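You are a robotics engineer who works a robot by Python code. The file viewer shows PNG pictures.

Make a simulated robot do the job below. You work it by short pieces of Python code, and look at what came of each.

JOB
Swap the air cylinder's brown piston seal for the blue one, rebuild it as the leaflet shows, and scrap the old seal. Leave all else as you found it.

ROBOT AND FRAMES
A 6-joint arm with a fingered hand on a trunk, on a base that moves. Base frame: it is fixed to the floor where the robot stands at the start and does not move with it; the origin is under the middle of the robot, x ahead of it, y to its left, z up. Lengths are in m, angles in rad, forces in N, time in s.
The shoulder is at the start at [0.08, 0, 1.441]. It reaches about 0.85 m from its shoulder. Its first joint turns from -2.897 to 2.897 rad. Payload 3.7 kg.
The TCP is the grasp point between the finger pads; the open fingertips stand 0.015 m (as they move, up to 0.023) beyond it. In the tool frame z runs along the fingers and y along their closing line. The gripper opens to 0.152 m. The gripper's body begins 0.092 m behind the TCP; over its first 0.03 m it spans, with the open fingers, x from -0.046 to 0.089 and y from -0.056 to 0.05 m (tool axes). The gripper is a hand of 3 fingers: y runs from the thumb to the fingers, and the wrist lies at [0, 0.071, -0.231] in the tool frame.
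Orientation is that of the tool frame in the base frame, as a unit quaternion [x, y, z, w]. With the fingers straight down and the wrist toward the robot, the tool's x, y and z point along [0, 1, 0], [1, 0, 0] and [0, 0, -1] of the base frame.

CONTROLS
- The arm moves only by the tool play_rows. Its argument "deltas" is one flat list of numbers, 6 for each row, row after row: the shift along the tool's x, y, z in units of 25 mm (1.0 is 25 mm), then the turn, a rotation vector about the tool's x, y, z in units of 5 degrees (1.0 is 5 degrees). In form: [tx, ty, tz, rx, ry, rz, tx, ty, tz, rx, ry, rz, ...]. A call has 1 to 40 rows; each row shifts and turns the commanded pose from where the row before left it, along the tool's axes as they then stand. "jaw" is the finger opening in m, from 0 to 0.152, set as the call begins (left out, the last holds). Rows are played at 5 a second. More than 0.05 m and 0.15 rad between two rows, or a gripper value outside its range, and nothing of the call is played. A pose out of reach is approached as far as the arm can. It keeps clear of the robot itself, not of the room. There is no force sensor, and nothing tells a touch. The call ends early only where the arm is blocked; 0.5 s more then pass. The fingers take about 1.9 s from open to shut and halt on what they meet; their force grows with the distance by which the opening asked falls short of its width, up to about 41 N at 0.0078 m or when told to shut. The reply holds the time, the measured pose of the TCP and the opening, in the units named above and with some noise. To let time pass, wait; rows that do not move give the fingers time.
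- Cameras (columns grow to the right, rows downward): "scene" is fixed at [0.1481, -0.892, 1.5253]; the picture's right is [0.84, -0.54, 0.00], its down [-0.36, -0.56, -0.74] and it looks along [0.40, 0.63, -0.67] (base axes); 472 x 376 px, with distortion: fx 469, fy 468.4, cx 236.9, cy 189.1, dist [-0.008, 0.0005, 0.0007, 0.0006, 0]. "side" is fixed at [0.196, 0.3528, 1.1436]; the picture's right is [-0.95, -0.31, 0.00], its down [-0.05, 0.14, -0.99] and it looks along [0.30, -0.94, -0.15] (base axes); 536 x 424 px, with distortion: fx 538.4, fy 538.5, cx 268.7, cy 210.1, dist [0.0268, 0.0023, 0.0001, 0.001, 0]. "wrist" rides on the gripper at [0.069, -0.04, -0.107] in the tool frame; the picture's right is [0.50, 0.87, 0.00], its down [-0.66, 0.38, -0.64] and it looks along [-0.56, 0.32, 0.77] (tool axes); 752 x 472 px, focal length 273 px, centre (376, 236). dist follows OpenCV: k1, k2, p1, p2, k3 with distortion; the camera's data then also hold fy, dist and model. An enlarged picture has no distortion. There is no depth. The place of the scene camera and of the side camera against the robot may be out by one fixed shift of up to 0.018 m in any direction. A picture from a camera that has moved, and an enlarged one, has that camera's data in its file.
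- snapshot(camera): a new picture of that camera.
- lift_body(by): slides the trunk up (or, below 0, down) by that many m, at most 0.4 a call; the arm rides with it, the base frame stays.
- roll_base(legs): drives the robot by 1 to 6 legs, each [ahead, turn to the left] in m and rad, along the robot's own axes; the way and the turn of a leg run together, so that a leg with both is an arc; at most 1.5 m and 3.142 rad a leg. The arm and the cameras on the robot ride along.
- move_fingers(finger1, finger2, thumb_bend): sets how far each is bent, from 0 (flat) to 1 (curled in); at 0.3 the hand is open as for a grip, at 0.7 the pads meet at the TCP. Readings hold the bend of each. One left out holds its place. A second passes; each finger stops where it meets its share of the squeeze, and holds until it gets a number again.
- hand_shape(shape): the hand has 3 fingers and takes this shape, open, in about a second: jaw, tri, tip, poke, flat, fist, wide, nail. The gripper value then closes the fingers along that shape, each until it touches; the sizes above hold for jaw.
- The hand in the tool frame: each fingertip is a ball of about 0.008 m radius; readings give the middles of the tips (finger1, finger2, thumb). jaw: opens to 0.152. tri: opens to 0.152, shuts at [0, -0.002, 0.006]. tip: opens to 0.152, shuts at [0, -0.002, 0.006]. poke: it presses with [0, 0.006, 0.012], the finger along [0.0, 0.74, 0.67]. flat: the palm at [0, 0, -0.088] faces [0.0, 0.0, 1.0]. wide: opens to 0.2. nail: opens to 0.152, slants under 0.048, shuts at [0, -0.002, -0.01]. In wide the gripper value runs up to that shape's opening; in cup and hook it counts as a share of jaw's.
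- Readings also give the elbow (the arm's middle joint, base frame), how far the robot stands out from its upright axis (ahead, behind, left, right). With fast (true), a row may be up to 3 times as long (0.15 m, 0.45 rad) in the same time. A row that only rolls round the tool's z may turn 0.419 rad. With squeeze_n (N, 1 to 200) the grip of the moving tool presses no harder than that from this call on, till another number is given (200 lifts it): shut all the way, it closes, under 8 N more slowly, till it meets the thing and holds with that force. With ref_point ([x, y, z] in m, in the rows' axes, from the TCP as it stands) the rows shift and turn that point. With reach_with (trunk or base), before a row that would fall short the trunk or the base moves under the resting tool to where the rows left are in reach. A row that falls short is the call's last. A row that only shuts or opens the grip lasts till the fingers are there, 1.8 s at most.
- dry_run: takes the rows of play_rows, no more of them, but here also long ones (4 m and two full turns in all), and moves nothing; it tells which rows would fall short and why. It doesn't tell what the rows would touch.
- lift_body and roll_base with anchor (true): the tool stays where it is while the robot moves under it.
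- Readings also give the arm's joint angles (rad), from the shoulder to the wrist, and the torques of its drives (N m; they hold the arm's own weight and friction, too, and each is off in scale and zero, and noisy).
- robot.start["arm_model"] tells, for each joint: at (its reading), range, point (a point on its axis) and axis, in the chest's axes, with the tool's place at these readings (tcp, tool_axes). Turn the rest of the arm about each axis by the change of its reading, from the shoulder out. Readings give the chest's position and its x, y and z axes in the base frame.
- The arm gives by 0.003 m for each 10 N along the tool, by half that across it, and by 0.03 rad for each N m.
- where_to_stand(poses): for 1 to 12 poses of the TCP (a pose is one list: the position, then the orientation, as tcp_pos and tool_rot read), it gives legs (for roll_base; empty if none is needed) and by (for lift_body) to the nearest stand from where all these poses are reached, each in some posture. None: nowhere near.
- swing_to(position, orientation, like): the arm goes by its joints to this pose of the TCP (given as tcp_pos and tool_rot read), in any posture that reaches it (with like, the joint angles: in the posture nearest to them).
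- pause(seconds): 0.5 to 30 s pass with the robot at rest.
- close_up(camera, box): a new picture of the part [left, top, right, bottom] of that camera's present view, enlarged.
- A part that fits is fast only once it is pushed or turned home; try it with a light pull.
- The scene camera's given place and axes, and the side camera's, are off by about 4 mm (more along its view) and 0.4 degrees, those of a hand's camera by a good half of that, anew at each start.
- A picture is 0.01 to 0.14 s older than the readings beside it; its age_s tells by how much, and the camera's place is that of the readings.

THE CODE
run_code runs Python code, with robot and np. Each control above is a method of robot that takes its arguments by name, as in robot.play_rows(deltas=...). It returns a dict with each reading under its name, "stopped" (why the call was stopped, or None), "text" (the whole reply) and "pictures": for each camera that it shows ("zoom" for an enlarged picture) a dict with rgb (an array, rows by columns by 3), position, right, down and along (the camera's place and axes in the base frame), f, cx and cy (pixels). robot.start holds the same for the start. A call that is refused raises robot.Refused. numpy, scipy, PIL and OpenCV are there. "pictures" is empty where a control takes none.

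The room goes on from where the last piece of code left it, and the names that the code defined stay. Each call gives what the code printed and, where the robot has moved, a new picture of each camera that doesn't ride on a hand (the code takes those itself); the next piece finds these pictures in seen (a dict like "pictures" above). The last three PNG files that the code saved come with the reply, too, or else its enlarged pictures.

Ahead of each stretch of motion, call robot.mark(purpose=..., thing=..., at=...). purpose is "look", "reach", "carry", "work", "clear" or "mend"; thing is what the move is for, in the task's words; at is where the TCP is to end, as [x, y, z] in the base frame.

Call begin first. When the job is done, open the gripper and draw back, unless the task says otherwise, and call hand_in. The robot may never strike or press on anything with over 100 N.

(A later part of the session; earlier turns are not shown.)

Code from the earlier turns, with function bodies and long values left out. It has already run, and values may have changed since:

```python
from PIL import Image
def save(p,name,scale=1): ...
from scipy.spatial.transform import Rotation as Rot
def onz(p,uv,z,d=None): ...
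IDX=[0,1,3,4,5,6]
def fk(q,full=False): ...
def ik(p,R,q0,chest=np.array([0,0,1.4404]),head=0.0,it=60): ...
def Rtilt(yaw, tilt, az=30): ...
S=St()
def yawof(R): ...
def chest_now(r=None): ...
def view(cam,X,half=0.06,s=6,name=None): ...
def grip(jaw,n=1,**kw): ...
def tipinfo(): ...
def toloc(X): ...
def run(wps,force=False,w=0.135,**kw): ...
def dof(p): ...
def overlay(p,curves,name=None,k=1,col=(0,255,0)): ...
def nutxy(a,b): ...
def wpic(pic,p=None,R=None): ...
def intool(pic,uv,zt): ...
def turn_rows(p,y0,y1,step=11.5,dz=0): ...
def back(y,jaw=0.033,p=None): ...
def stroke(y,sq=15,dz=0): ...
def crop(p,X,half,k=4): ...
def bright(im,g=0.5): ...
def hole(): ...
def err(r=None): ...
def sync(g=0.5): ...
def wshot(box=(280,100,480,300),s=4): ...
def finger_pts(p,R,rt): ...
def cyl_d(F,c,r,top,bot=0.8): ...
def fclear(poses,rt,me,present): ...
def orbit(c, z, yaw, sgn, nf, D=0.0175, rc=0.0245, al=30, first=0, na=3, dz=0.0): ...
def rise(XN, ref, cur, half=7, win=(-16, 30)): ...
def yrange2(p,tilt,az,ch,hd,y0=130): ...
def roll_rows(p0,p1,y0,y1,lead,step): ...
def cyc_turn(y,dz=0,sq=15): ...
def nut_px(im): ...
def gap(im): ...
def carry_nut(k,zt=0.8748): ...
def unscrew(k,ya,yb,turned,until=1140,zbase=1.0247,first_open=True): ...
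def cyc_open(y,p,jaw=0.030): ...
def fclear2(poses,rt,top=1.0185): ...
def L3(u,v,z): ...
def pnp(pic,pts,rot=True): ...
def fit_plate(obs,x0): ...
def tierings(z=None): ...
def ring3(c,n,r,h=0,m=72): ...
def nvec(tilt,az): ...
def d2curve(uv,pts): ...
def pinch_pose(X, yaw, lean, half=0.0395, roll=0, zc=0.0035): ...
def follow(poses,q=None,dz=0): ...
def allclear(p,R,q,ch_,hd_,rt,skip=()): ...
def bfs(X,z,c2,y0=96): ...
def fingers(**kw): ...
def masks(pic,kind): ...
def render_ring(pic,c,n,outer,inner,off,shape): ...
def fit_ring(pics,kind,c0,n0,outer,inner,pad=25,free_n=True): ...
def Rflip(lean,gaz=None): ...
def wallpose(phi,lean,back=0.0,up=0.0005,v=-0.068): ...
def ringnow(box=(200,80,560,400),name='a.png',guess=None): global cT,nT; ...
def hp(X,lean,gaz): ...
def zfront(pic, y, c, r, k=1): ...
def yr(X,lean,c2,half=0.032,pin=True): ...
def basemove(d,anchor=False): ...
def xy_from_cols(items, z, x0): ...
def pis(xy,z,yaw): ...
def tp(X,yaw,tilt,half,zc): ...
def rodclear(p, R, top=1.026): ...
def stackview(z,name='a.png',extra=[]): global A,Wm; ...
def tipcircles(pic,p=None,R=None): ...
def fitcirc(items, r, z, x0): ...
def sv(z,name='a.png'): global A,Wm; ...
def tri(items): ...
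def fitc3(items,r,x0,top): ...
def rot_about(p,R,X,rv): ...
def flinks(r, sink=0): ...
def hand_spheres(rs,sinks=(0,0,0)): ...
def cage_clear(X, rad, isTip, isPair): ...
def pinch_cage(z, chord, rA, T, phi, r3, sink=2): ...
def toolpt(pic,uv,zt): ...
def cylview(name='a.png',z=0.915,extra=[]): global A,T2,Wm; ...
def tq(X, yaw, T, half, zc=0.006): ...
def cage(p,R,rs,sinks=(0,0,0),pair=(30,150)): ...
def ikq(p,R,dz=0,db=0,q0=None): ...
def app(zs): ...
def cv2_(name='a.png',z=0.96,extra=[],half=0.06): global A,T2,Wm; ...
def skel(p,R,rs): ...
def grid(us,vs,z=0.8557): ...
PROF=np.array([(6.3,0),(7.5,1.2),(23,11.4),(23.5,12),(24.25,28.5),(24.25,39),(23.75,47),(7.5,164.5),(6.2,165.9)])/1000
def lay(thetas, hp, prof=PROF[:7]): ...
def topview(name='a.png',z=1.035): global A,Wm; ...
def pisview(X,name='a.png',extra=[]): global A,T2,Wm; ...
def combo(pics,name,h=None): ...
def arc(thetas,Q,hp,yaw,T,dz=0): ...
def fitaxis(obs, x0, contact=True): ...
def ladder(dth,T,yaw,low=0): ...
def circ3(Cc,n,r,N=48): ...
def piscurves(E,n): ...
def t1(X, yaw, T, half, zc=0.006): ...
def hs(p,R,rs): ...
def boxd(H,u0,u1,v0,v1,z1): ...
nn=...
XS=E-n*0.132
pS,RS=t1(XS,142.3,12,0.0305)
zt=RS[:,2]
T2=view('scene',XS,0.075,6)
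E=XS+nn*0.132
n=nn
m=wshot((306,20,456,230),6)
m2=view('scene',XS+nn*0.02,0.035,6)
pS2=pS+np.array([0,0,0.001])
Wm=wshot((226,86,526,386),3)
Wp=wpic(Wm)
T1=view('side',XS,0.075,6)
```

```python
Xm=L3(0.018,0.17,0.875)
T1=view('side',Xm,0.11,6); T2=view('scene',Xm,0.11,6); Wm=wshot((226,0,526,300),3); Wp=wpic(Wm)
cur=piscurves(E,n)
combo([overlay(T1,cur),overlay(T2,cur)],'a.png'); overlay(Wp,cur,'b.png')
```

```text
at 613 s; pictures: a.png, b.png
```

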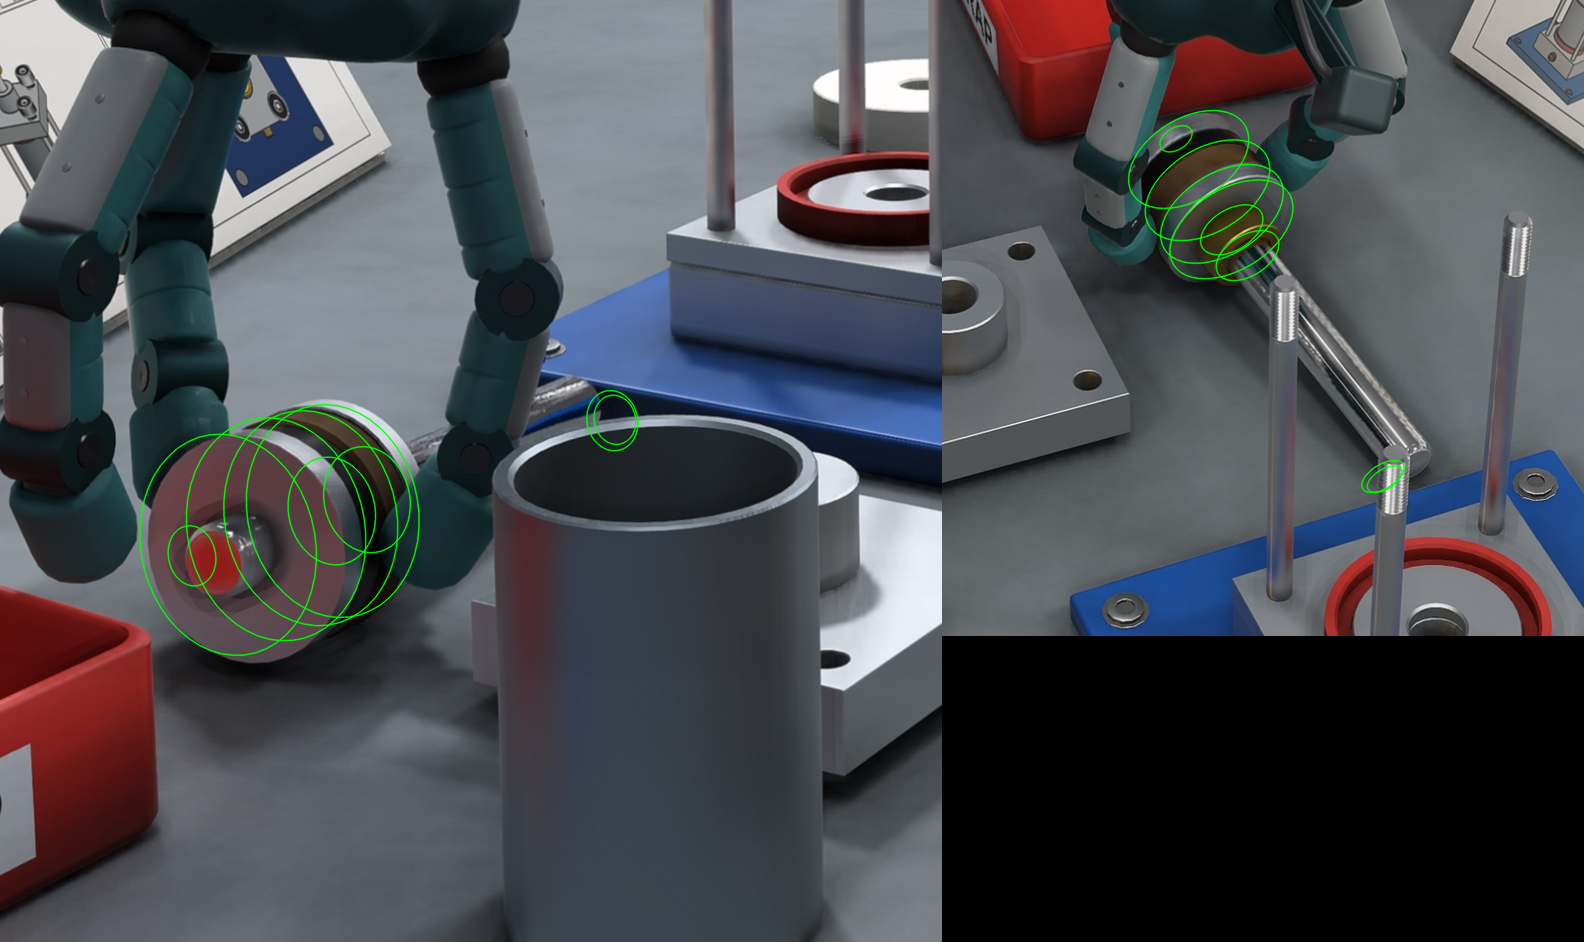

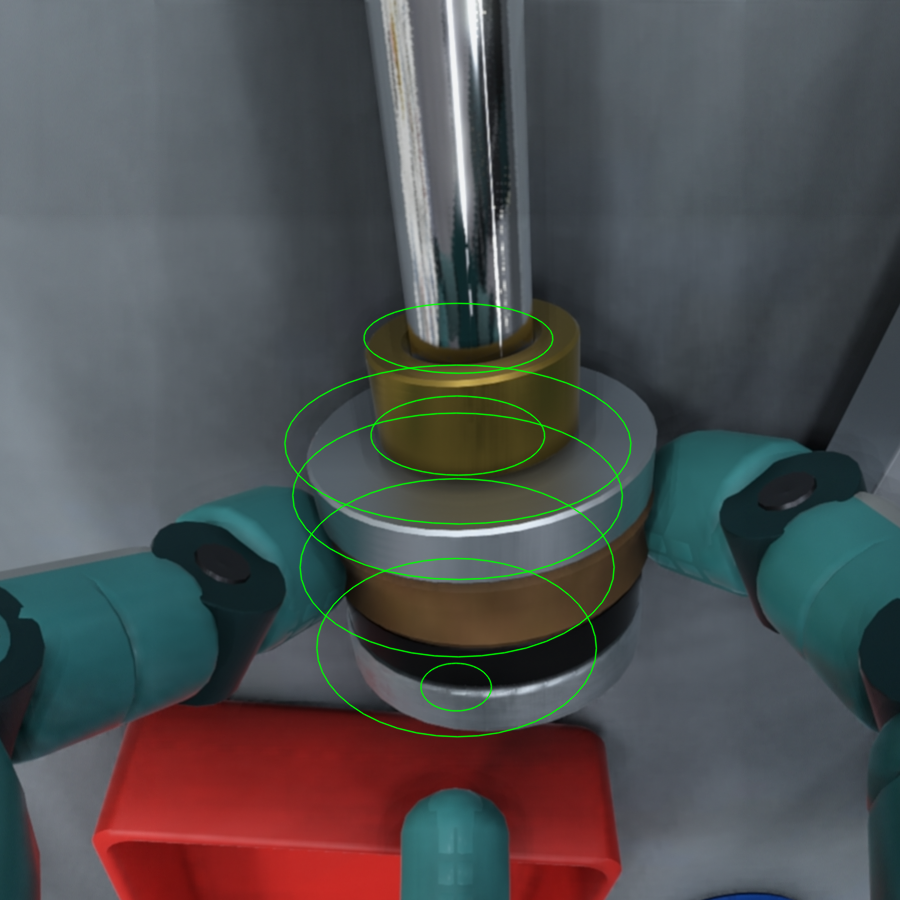

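```python
x0=np.r_[E*1000,96,-93]
E2,n2=fitaxis([(T1,1,np.array([213,562]),0.1659),(T1,1,np.array([577,403]),0.0),(T2,1,np.array([466,463]),0.0),(Wp,1,np.array([472,338]),0.1052)],x0,contact=False)
for d in (0,0.1052,0.1182,0.132,0.1659): print(d,toloc(E2-n2*d).round(4))
m=view('side',E2,0.03,6); m2=view('scene',E2,0.03,6)
cur=piscurves(E2,n2)+[np.array([L3(-0.082,0.082,0.866),L3(0.082,0.082,0.866)]),np.array([L3(-0.082,0.082,0.8557),L3(0.082,0.082,0.8557)])]
combo([overlay(m,cur,k=3),overlay(m2,cur,k=4)],'a.png')
```

```text
top [ 0.5525 -0.3693  0.8664] loc [0.0381 0.0971 0.8664] tilt,az [ 96.7 -91.9] res mm [ 0.7  0.2  0.9  0.4  0.4 -0.4 -0.9  0.7]
0 [[0.0381 0.0971 0.8664]]
0.1052 [[0.0228 0.2005 0.8787]]
0.1182 [[0.0209 0.2132 0.8802]]
0.132 [[0.0189 0.2268 0.8818]]
0.1659 [[0.014  0.2601 0.8858]]
at 613 s; pictures: a.png
```

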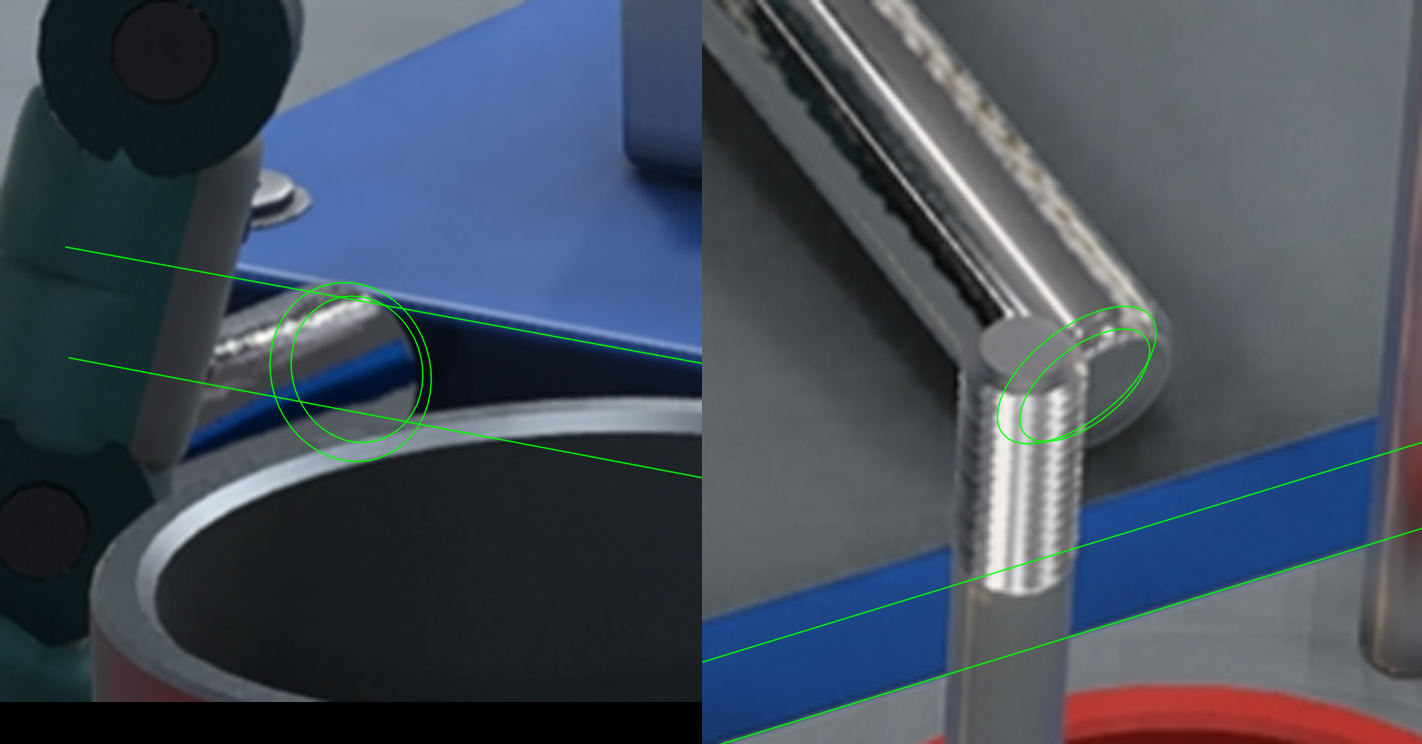

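```python
XS2=E2-n2*0.132
dpush=np.array([np.cos(np.radians(-99)),np.sin(np.radians(-99)),0])
Rz=Rot.from_euler('z',-7,degrees=True).as_matrix()
pA=XS2+Rz@(S.p-XS2)+[0,0,0.001]; RA=Rz@S.R
robot.mark(purpose='work',thing='brown piston seal, washer and spacer',at=(pA+dpush*0.02).tolist())
def tq_(): return np.array(S.r['joint torques'])
def fest(t0):
    q=np.array(S.r['joint angles']); pp,RR,pts,axs=fk(q,True); J=np.cross(axs,pp-pts); Rc=Rot.from_euler('z',chest_now()[1]).as_matrix()
    return Rc@np.linalg.lstsq(J[:3],(tq_()-t0)[IDX][:3],rcond=None)[0]
run([(pA+dpush*0.006,RA,0,0.006)]); t0=tq_(); print(t0)
run([(pA+dpush*0.018,RA,0,0.004)]); print(tq_(),fest(t0).round(1)); tipinfo()
T1=view('side',Xm,0.11,6); T2=view('scene',Xm,0.11,6); Wm=wshot((226,0,526,300),3); Wp=wpic(Wm)
combo([T1,T2],'a.png'); save(Wm,'b.png')
```

```text
t 613.8 tcp [ 0.5635 -0.2279  0.8923] yaw 136.0 err mm [ 0.2  2.4 -0.7] deg [-0.15 -0.27  0.11] w 0.0439 bend [0.51, 0.5, 0.6] chest z 1.4765 stop None
[ 0.56 11.7  -0.04  4.36 -0.62 -0.05  0.04]
t 614.9 tcp [ 0.5638 -0.2345  0.8919] yaw 135.9 err mm [ 2.3  7.6 -1.1] deg [ 0.37 -0.3   0.02] w 0.0439 bend [0.51, 0.5, 0.6] chest z 1.4755 stop None
[ 4.63  8.91 -0.02  3.43 -2.27 -1.01 -0.64] [ -5.5 -10.7   5.1]
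tips r [41.8 45.8 25.9] z [12.   6.6  4.9] centre(tool) [-2. 13.] R 38.9 world(cmd) [ 0.5541 -0.2301  0.8871]
at 615 s; pictures: scene, side, a.png, b.png
```

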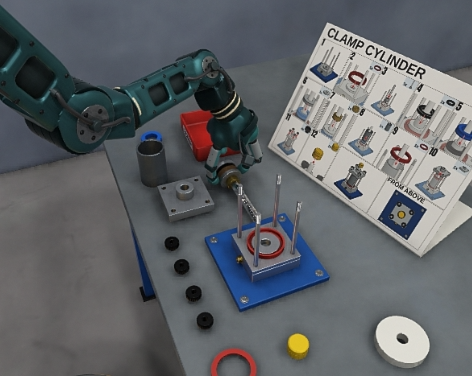

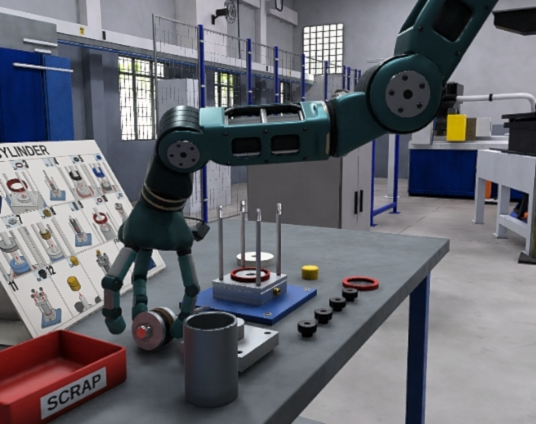

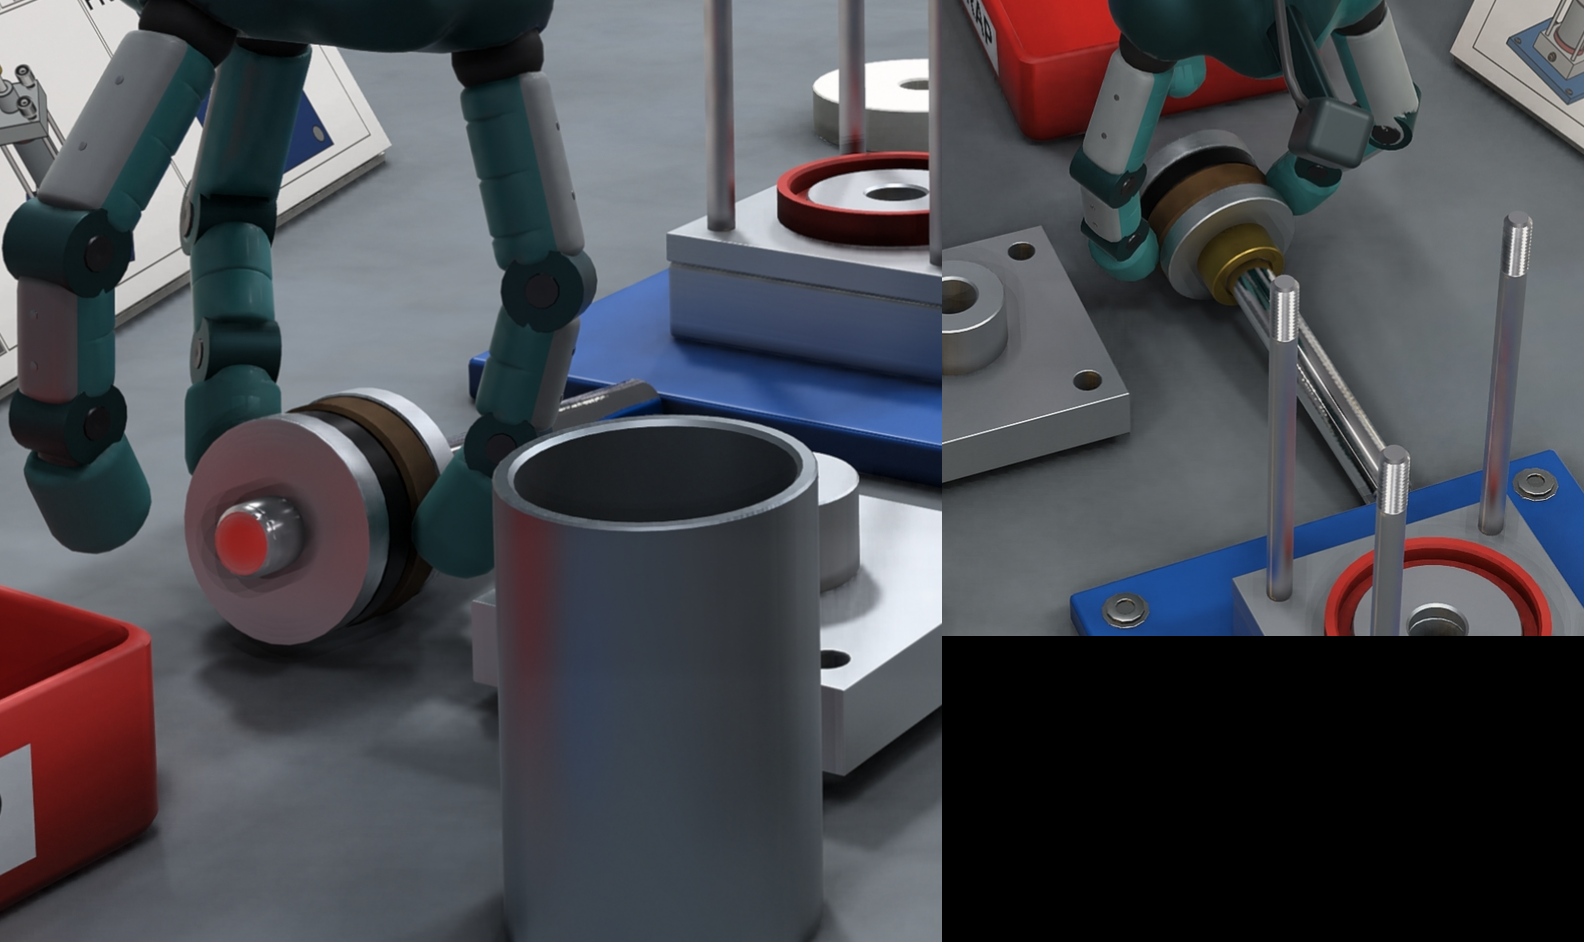

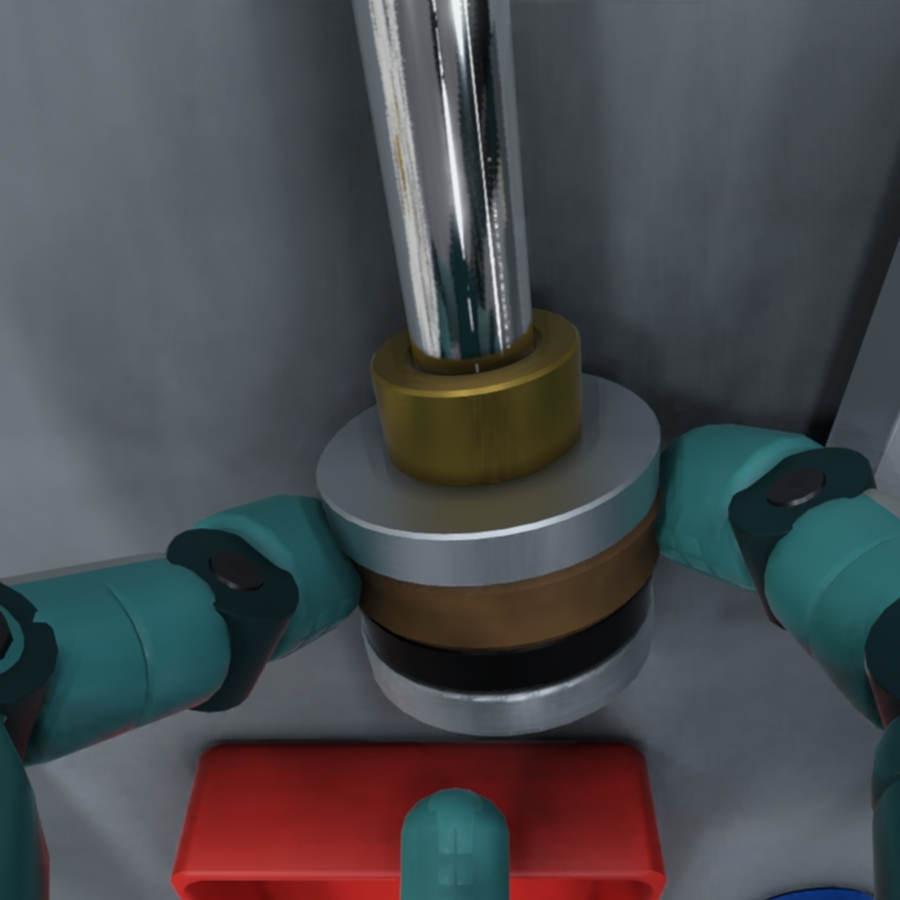

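```python
last=tq_()[0]
for d in (0.023,0.028):
    run([(pA+dpush*d,RA,0,0.004)]); print(d,tq_(),fest(t0).round(1)); tipinfo()
    if tq_()[0]<last: break
    last=tq_()[0]
T1=view('side',XS,0.07,6); Wm=wshot((266,80,506,270),4); Wp=wpic(Wm)
combo([T1,Wm],'a.png')
```

```text
t 615.6 tcp [ 0.5624 -0.2422  0.8933] yaw 135.9 err mm [1.7 4.8 0.3] deg [ 0.25 -0.34 -0.03] w 0.0438 bend [0.51, 0.5, 0.6] chest z 1.4763 stop None
0.023 [ 2.99  9.11 -0.2   3.85 -1.53 -0.55 -0.42] [-9.2 -8.2  8.5]
tips r [41.8 45.8 24.8] z [12.   6.6  4.8] centre(tool) [-2.  13.9] R 38.7 world(cmd) [ 0.5526 -0.2345  0.8872]
at 616 s; pictures: scene, side, a.png
```

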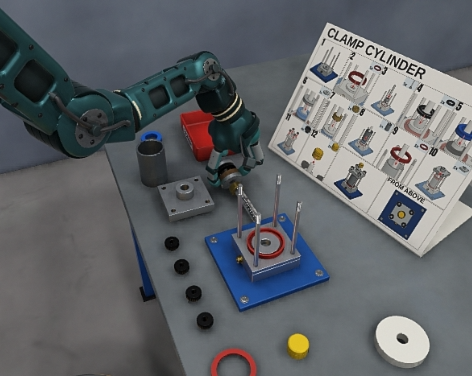

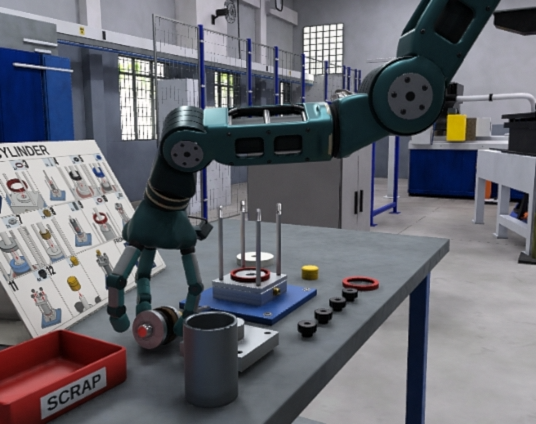

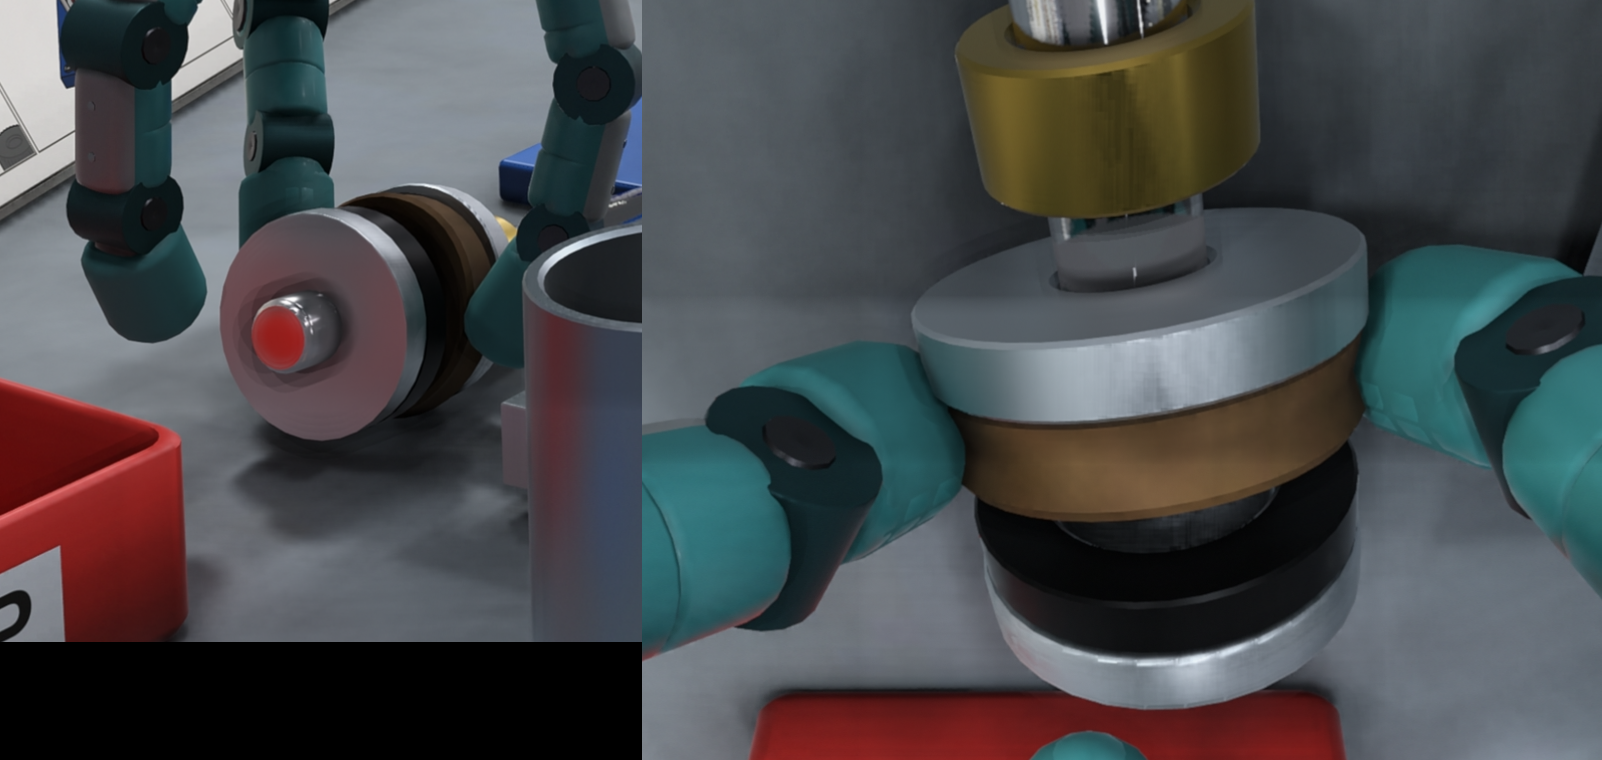

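```python
run([(pA+dpush*0.030+[0,0,-0.003],RA,0,0.004)]); print(tq_(),fest(t0).round(1)); tipinfo()
T1=view('side',XS,0.07,6); Wm=wshot((266,60,506,290),4); Wp=wpic(Wm)
combo([T1,Wm],'a.png')
```

```text
t 616.5 tcp [ 0.56   -0.2467  0.8909] yaw 135.9 err mm [0.4 7.3 0.9] deg [ 0.31 -0.19 -0.02] w 0.0446 bend [0.52, 0.5, 0.58] chest z 1.4765 stop None
[ 4.31  9.11 -0.22  3.36 -1.88  0.07 -0.19] [-3.8 -9.4  2.8]
tips r [39.7 45.8 29. ] z [11.3  6.6  5.8] centre(tool) [-3.2  9.7] R 38.8 world(cmd) [ 0.5553 -0.2434  0.8839]
at 619 s; pictures: scene, side, a.png
```

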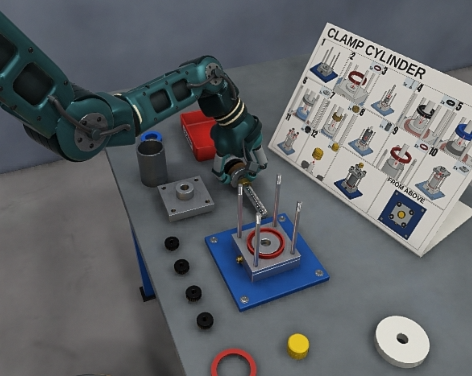

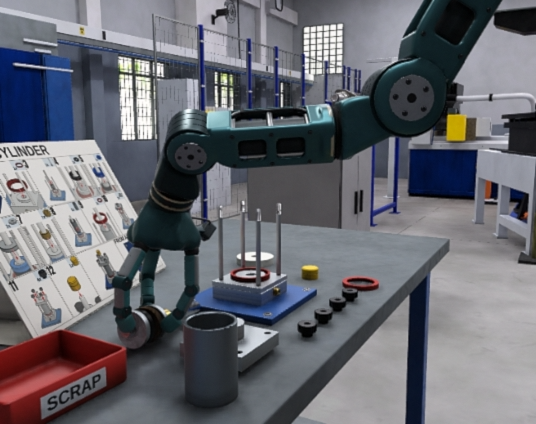

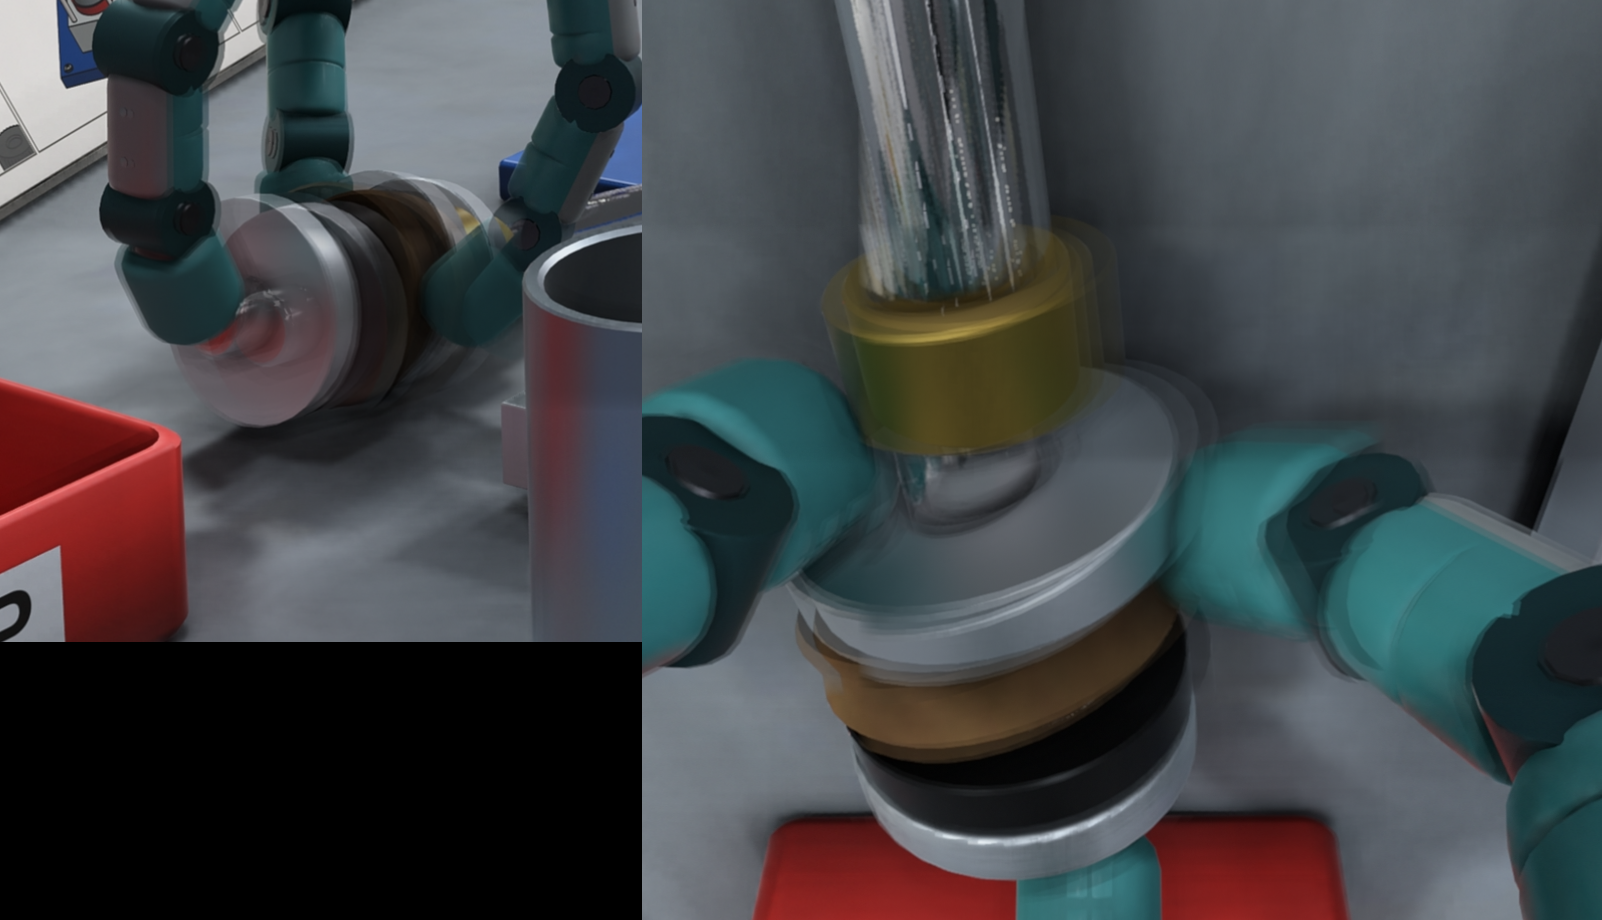

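```python
T1=view('side',Xm,0.11,6); T2=view('scene',Xm,0.11,6); Wm=wshot((226,0,526,300),3); Wp=wpic(Wm)
combo([T1,T2],'a.png'); save(Wm,'b.png')
r=robot.snapshot(camera='wrist'); print(r['text'][:1500])
```

```text
taken
at 619 s; pictures: a.png, b.png
```

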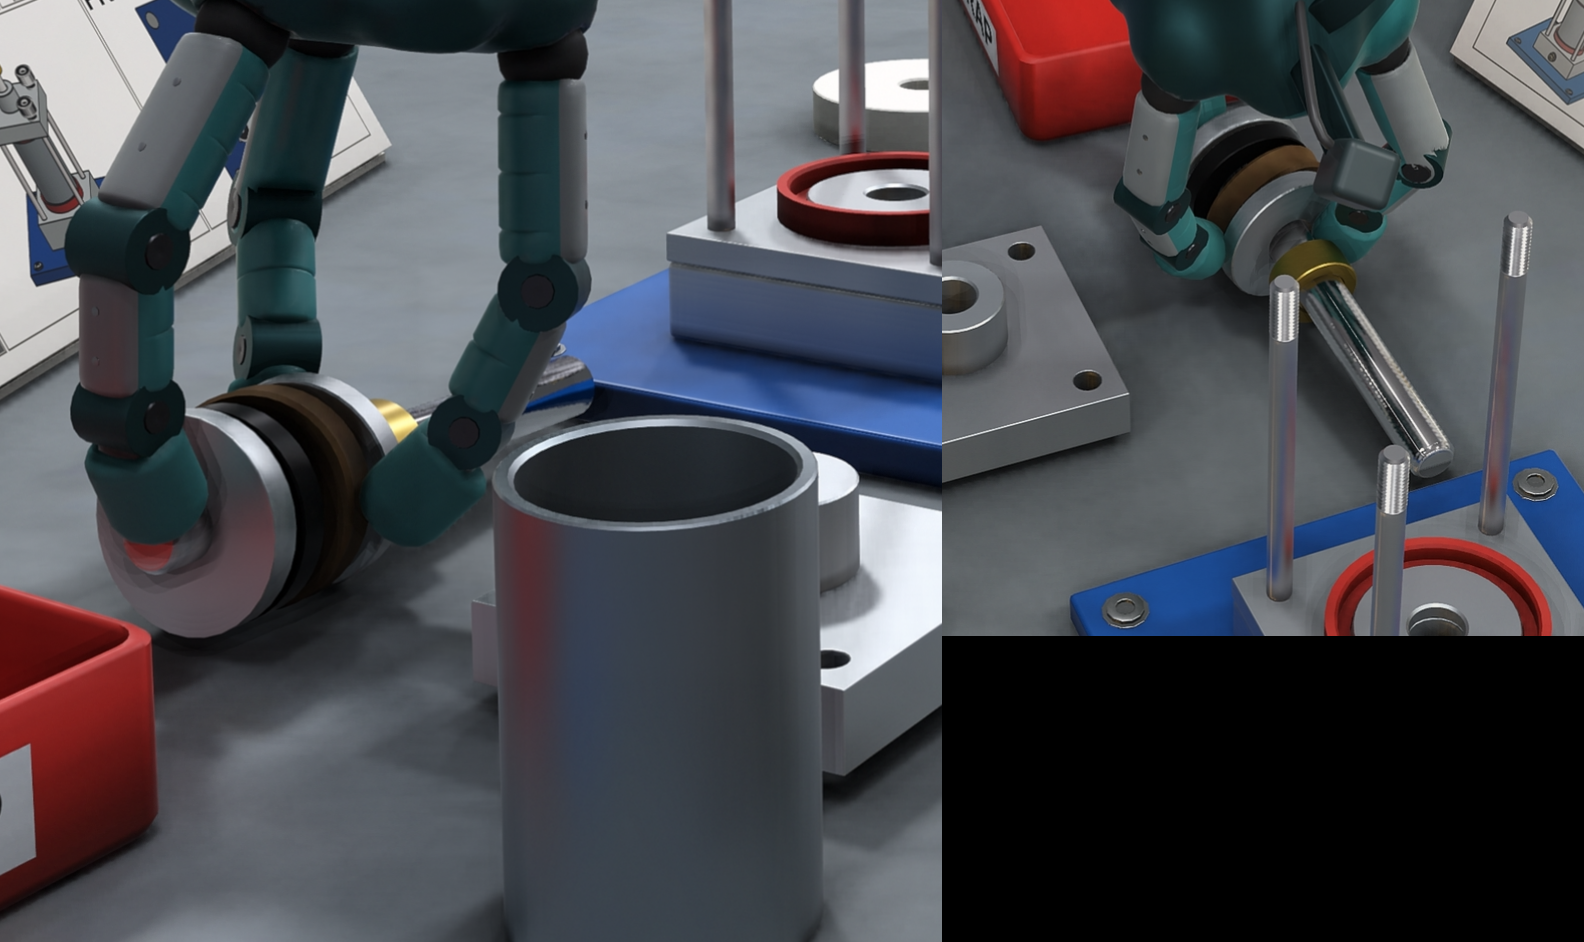

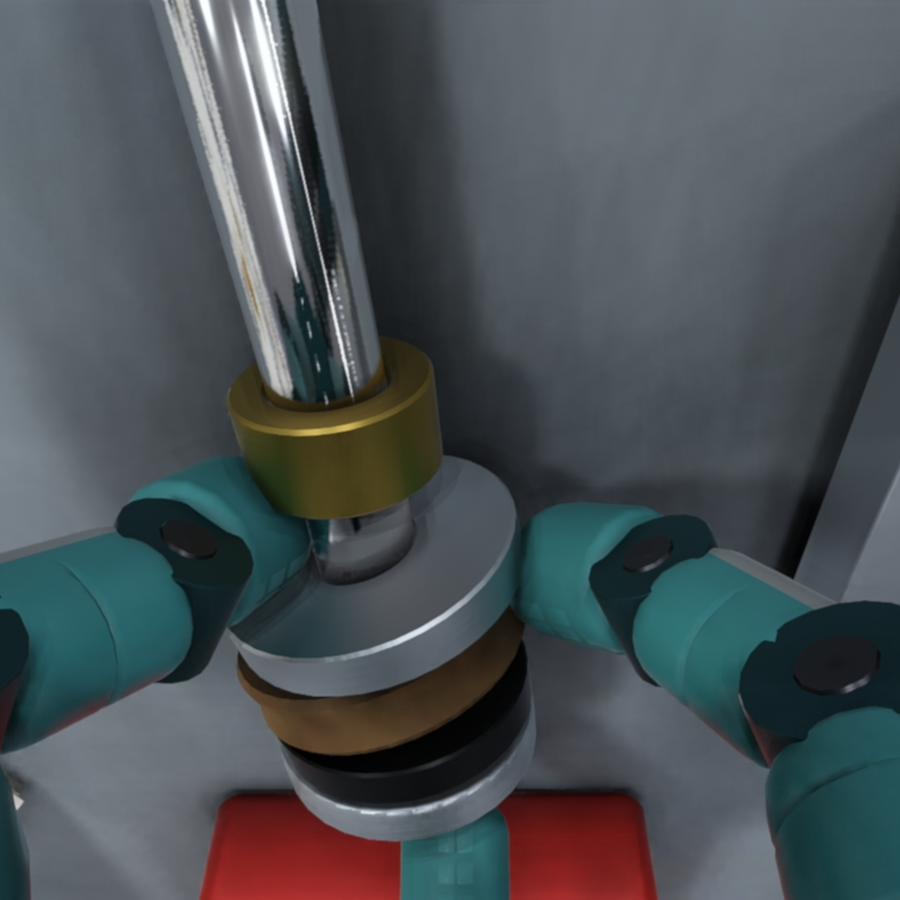

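```python
def nvec(el,az): el,az=np.radians([el,az]); return np.array([np.cos(el)*np.cos(az),np.cos(el)*np.sin(az),np.sin(el)])
DG=0.053
def side(Bxy,el,az,lift=0.0,dg=None,yc=-0.0053,zc=0.005):
    dg=DG if dg is None else dg
    n=nvec(el,az); y=nvec(0,az-90); R=np.c_[n,y,np.cross(n,y)]
    zb=0.8557-min(n[2]*h-r*np.hypot(*n[:2]) for r,h in PROF[:4])+lift
    B=np.r_[Bxy,zb]; return B+n*(0.1659-dg)-R@np.array([0,yc,zc]),R
ch,hd=chest_now(); q0=np.array(S.r['joint angles'])
B0=L3(0.03,0.255,0)[:2]
for dz in (0,-0.1,-0.2):
  for azE in (-60,-30,0,30):
    q=q0.copy(); out=[]
    for t in np.linspace(0,1,12):
        el=-8+98*t; az=-95+(azE+95)*t
        p,R=side(B0,el,az,lift=max(0,(el-70)/20)*0.04); q,e=ik(p,R,q,ch+[0,0,dz],hd,it=150); out.append((e,q.copy()))
    print(dz,azE,'err mm',[round(e*1000) for e,_ in out],'q0',out[0][1][[3,4,5,6]].round(2),'qend',out[-1][1].round(2))
```

```text
0 -60 err mm [0, 0, 0, 0, 0, 0, 0, 0, 5, 18, 25, 35] q0 [ 1.21 -0.02 -0.77 -2.9 ] qend [-1.19  0.75  0.    0.03 -1.85 -1.3  -2.31]
0 -30 err mm [0, 0, 0, 9, 16, 17, 8, 0, 0, 0, 0, 0] q0 [ 1.21 -0.02 -0.77 -2.9 ] qend [-1.1   0.18  0.    0.97 -2.1  -0.72 -2.48]
0 0 err mm [0, 6, 41, 74, 103, 129, 150, 159, 139, 0, 136, 236] q0 [ 1.21 -0.02 -0.77 -2.9 ] qend [-0.81 -0.04  0.    1.18 -2.86 -0.48 -1.16]
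0 30 err mm [0, 30, 88, 144, 202, 266, 345, 446, 567, 686, 773, 840] q0 [ 1.21 -0.02 -0.77 -2.9 ] qend [-0.23  0.29  0.    1.88  1.42 -1.36 -3.  ]
-0.1 -60 err mm [0, 0, 0, 8, 18, 23, 23, 14, 1, 0, 0, 0] q0 [ 1.6  -0.01 -1.16 -2.9 ] qend [-1.19  0.5   0.    0.87 -1.64 -1.23 -2.93]
-0.1 -30 err mm [0, 0, 29, 56, 80, 100, 113, 119, 115, 101, 90, 54] q0 [ 1.6  -0.01 -1.16 -2.9 ] qend [-1.11  0.07  0.    1.52 -1.54 -0.61 -3.  ]
-0.1 0 err mm [0, 18, 63, 107, 148, 188, 226, 264, 304, 356, 450, 591] q0 [ 1.6  -0.01 -1.16 -2.9 ] qend [-0.9  -0.08  0.    2.25  0.21 -0.61 -3.  ]
-0.1 30 err mm [0, 36, 98, 158, 219, 282, 351, 429, 517, 609, 685, 746] q0 [ 1.6  -0.01 -1.16 -2.9 ] qend [-0.28  0.24  0.    2.21  1.32 -1.37 -3.  ]
-0.2 -60 err mm [0, 0, 24, 50, 73, 90, 102, 107, 107, 105, 112, 115] q0 [ 1.86 -0.01 -1.51 -2.91] qend [-1.2   0.47  0.    1.31 -1.5  -1.24 -3.  ]
-0.2 -30 err mm [0, 11, 51, 88, 123, 154, 181, 202, 218, 228, 244, 246] q0 [ 1.86 -0.01 -1.51 -2.91] qend [-1.16  0.14  0.    1.86 -1.08 -0.78 -3.  ]
-0.2 0 err mm [0, 25, 77, 128, 176, 222, 267, 313, 360, 414, 482, 559] q0 [ 1.86 -0.01 -1.51 -2.91] qend [-0.92  0.09  0.    2.45  0.12 -0.97 -3.  ]
-0.2 30 err mm [0, 39, 104, 167, 229, 291, 354, 419, 487, 554, 609, 659] q0 [ 1.86 -0.01 -1.51 -2.91] qend [-0.32  0.32  0.    2.42  1.24 -1.43 -3.  ]
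at 619 s; pictures: none, as the robot has not moved
```

```python
def sideE(E,n,dg,yc=-0.0053,zc=0.005):
    y=np.cross(n,[0,0,1.]); y/=np.linalg.norm(y); R=np.c_[n,y,np.cross(n,y)]
    return E-n*dg-R@np.array([0,yc,zc]),R
Eg=L3(0.045,0.093,0.8634); ng=nvec(-8,-95.5)
pG,RG=sideE(Eg,ng,0.05); print(pG,yawof(RG))
robot.mark(purpose='reach',thing='piston rod',at=pG.tolist())
grip(0.078,n=3,squeeze_n=41)
run([(S.p-S.R[:,2]*0.044,S.R,0.018,0.02),(pG-RG[:,2]*0.06,RG,0,0.025)])
Xm=L3(0.035,0.17,0.875)
T1=view('side',Xm,0.11,6); T2=view('scene',Xm,0.11,6); Wm=wshot((200,60,560,420),3); Wp=wpic(Wm)
cur=piscurves(Eg,ng)
combo([overlay(T1,cur),overlay(T2,cur)],'a.png'); overlay(Wp,cur,'b.png'); print(S.r['joint angles'])
```

```text
[ 0.55705345 -0.32625196  0.87531   ] 174.5
t 621.2 tcp [ 0.5599 -0.2533  0.8886] yaw 135.8 err mm [ 0.3  0.7 -1.4] deg [-0.09 -0.11 -0.02] w 0.0788 bend [0.49, 0.49, 0.49] chest z 1.4758 stop None
t 623.3 tcp [ 0.5586 -0.3342  0.9342] yaw 174.9 err mm [ 2.3  0.4 -0.5] deg [ 0.27 -0.3   0.36] w 0.0787 bend [0.49, 0.49, 0.49] chest z 1.4758 stop None
[-0.398, 0.246, 0.0, 1.489, -0.002, -1.019, -2.92]
at 623 s; pictures: scene, side, a.png, b.png
```

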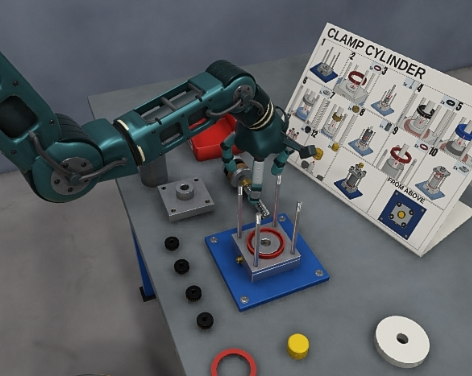

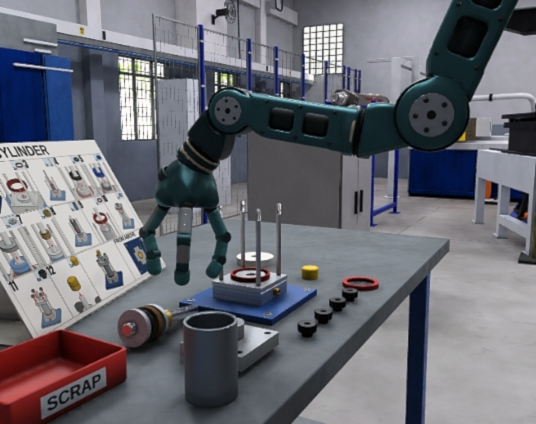

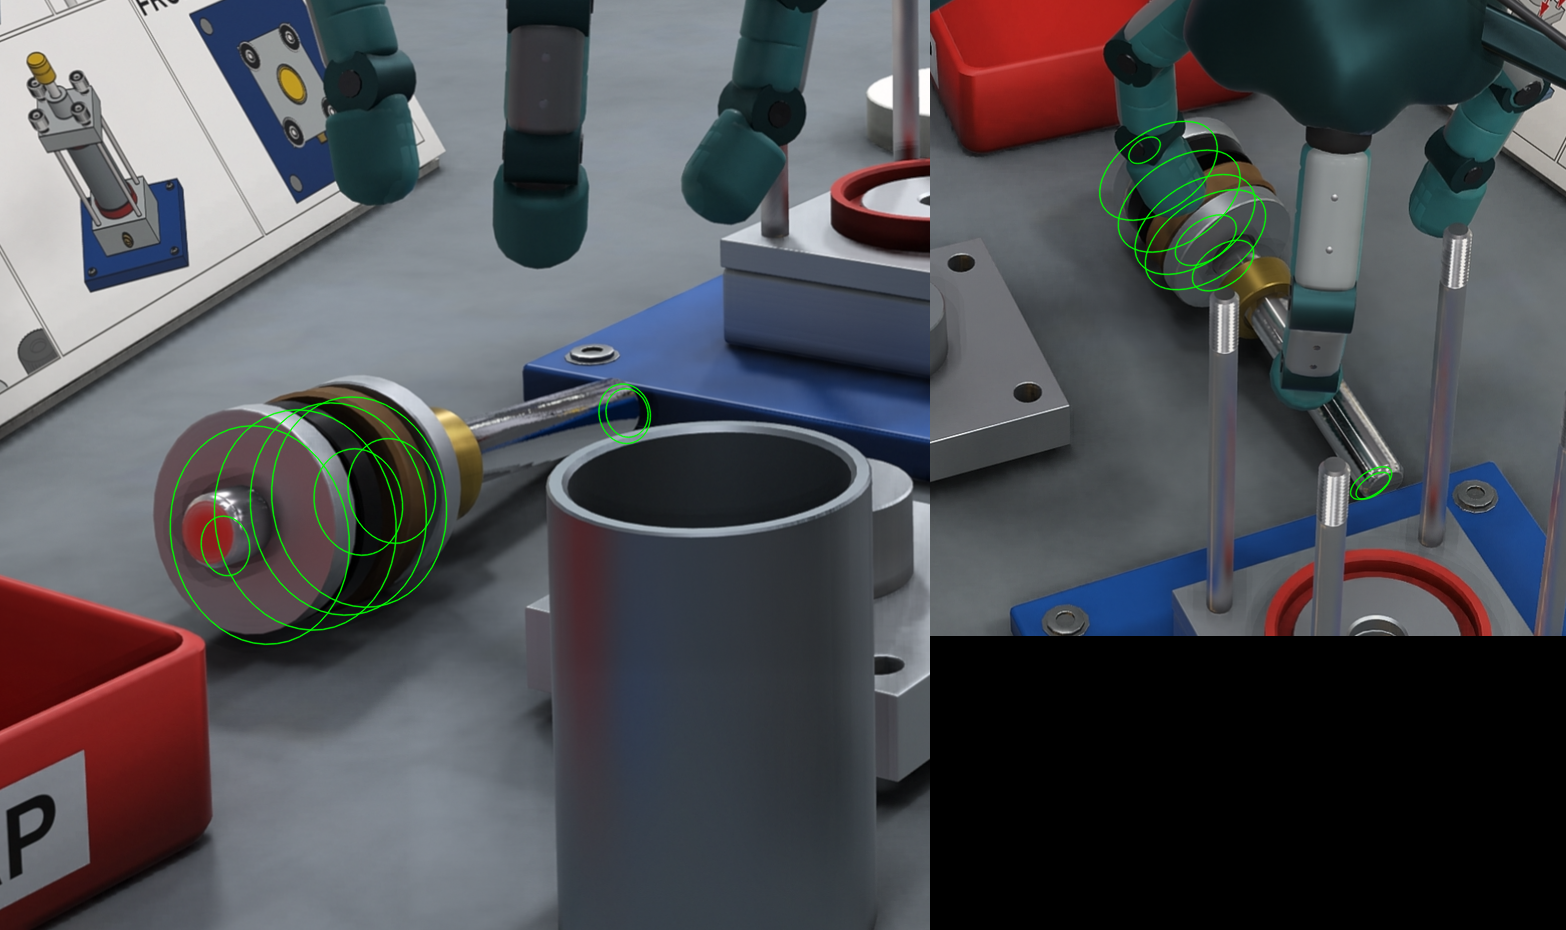

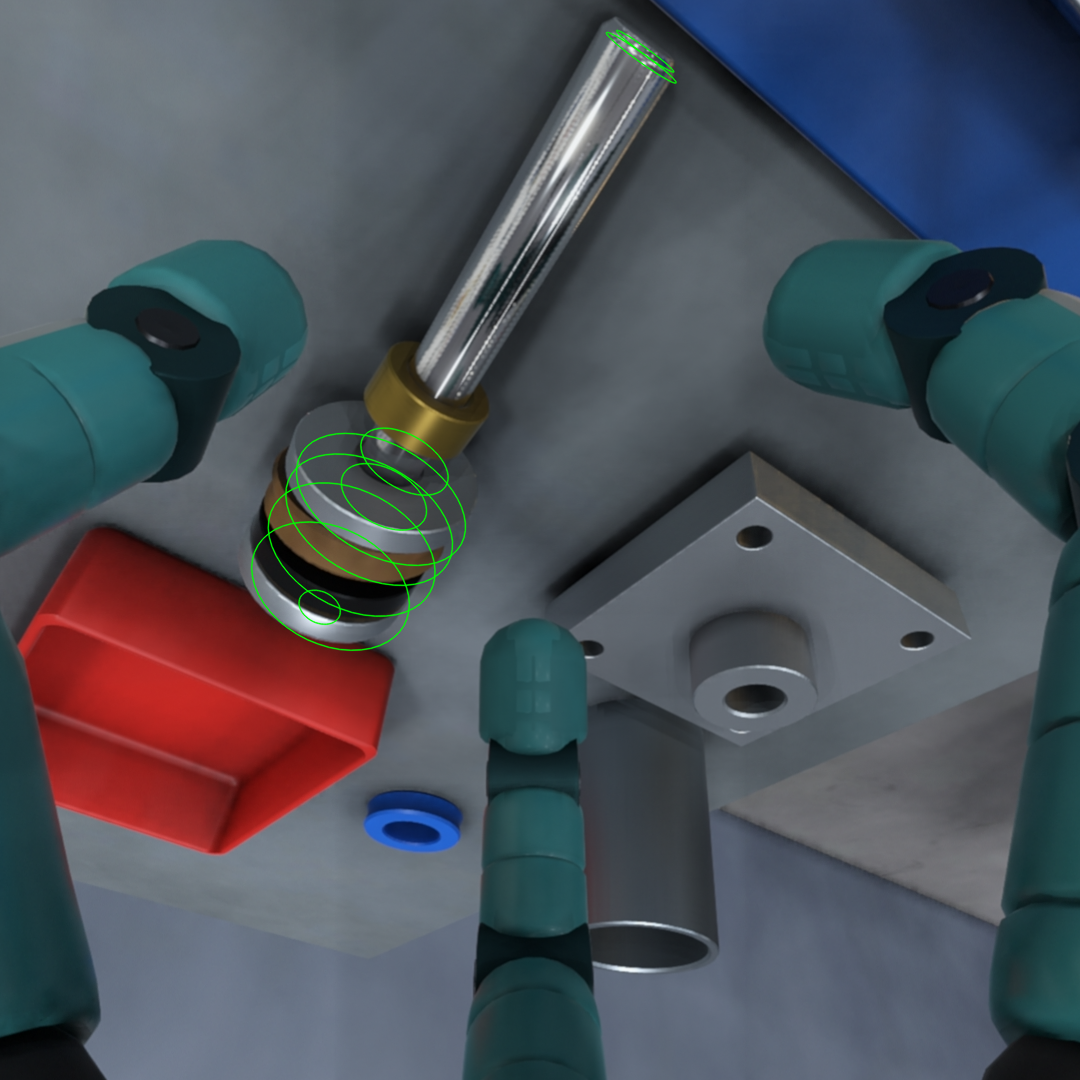

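```python
x0=np.r_[Eg*1000,98,-95]
for d in (0.085,0.088,0.091):
    E3,n3=fitaxis([(T1,1,np.array([208,534]),0.1659),(T1,1,np.array([619,405]),0.0),(T2,1,np.array([451,480]),0.0),(Wp,1,np.array([641,43]),0.0),(Wp,1,np.array([433,381]),d)],x0,contact=False)
E3,n3=fitaxis([(T1,1,np.array([208,534]),0.1659),(T1,1,np.array([619,405]),0.0),(T2,1,np.array([451,480]),0.0),(Wp,1,np.array([641,43]),0.0),(Wp,1,np.array([433,381]),0.088)],x0,contact=False)
# the rod as the hand camera sees it, with its end on the table
Ew=onz(Wp,np.array([641.,43]),0.8634+0.001); 
cur=[circ3(E3-n3*d,n3,r) for d,r in [(0,0.0065),(0.0012,0.008),(0.04,0.008),(0.088,0.008),(0.088,0.0135),(0.101,0.0135),(0.1545,0.0237),(0.1659,0.0065)]]
overlay(Wp,cur,'b.png'); print(Ew,E3)
```

```text
top [ 0.5598 -0.3773  0.8648] loc [0.0468 0.0905 0.8648] tilt,az [ 97.6 -96.7] res mm [-0.   0.7  0.8 -0.2  0.2  1.1 -0.1 -1.1 -1.4  2.3]
top [ 0.5597 -0.378   0.8646] loc [0.0468 0.0899 0.8646] tilt,az [ 97.4 -96.8] res mm [ 0.1  1.2  1.2 -0.3  0.5  1.7  0.3 -1.8 -2.5  3.7]
top [ 0.5596 -0.3786  0.8645] loc [0.0468 0.0892 0.8645] tilt,az [ 97.2 -96.9] res mm [ 0.3  1.7  1.6 -0.3  0.8  2.2  0.7 -2.5 -3.7  5.2]
top [ 0.5597 -0.378   0.8646] loc [0.0468 0.0899 0.8646] tilt,az [ 97.4 -96.8] res mm [ 0.1  1.2  1.2 -0.3  0.5  1.7  0.3 -1.8 -2.5  3.7]
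[ 0.55910021 -0.37640066  0.8644    ] [ 0.55968397 -0.3779838   0.86461976]
at 623 s; pictures: b.png
```

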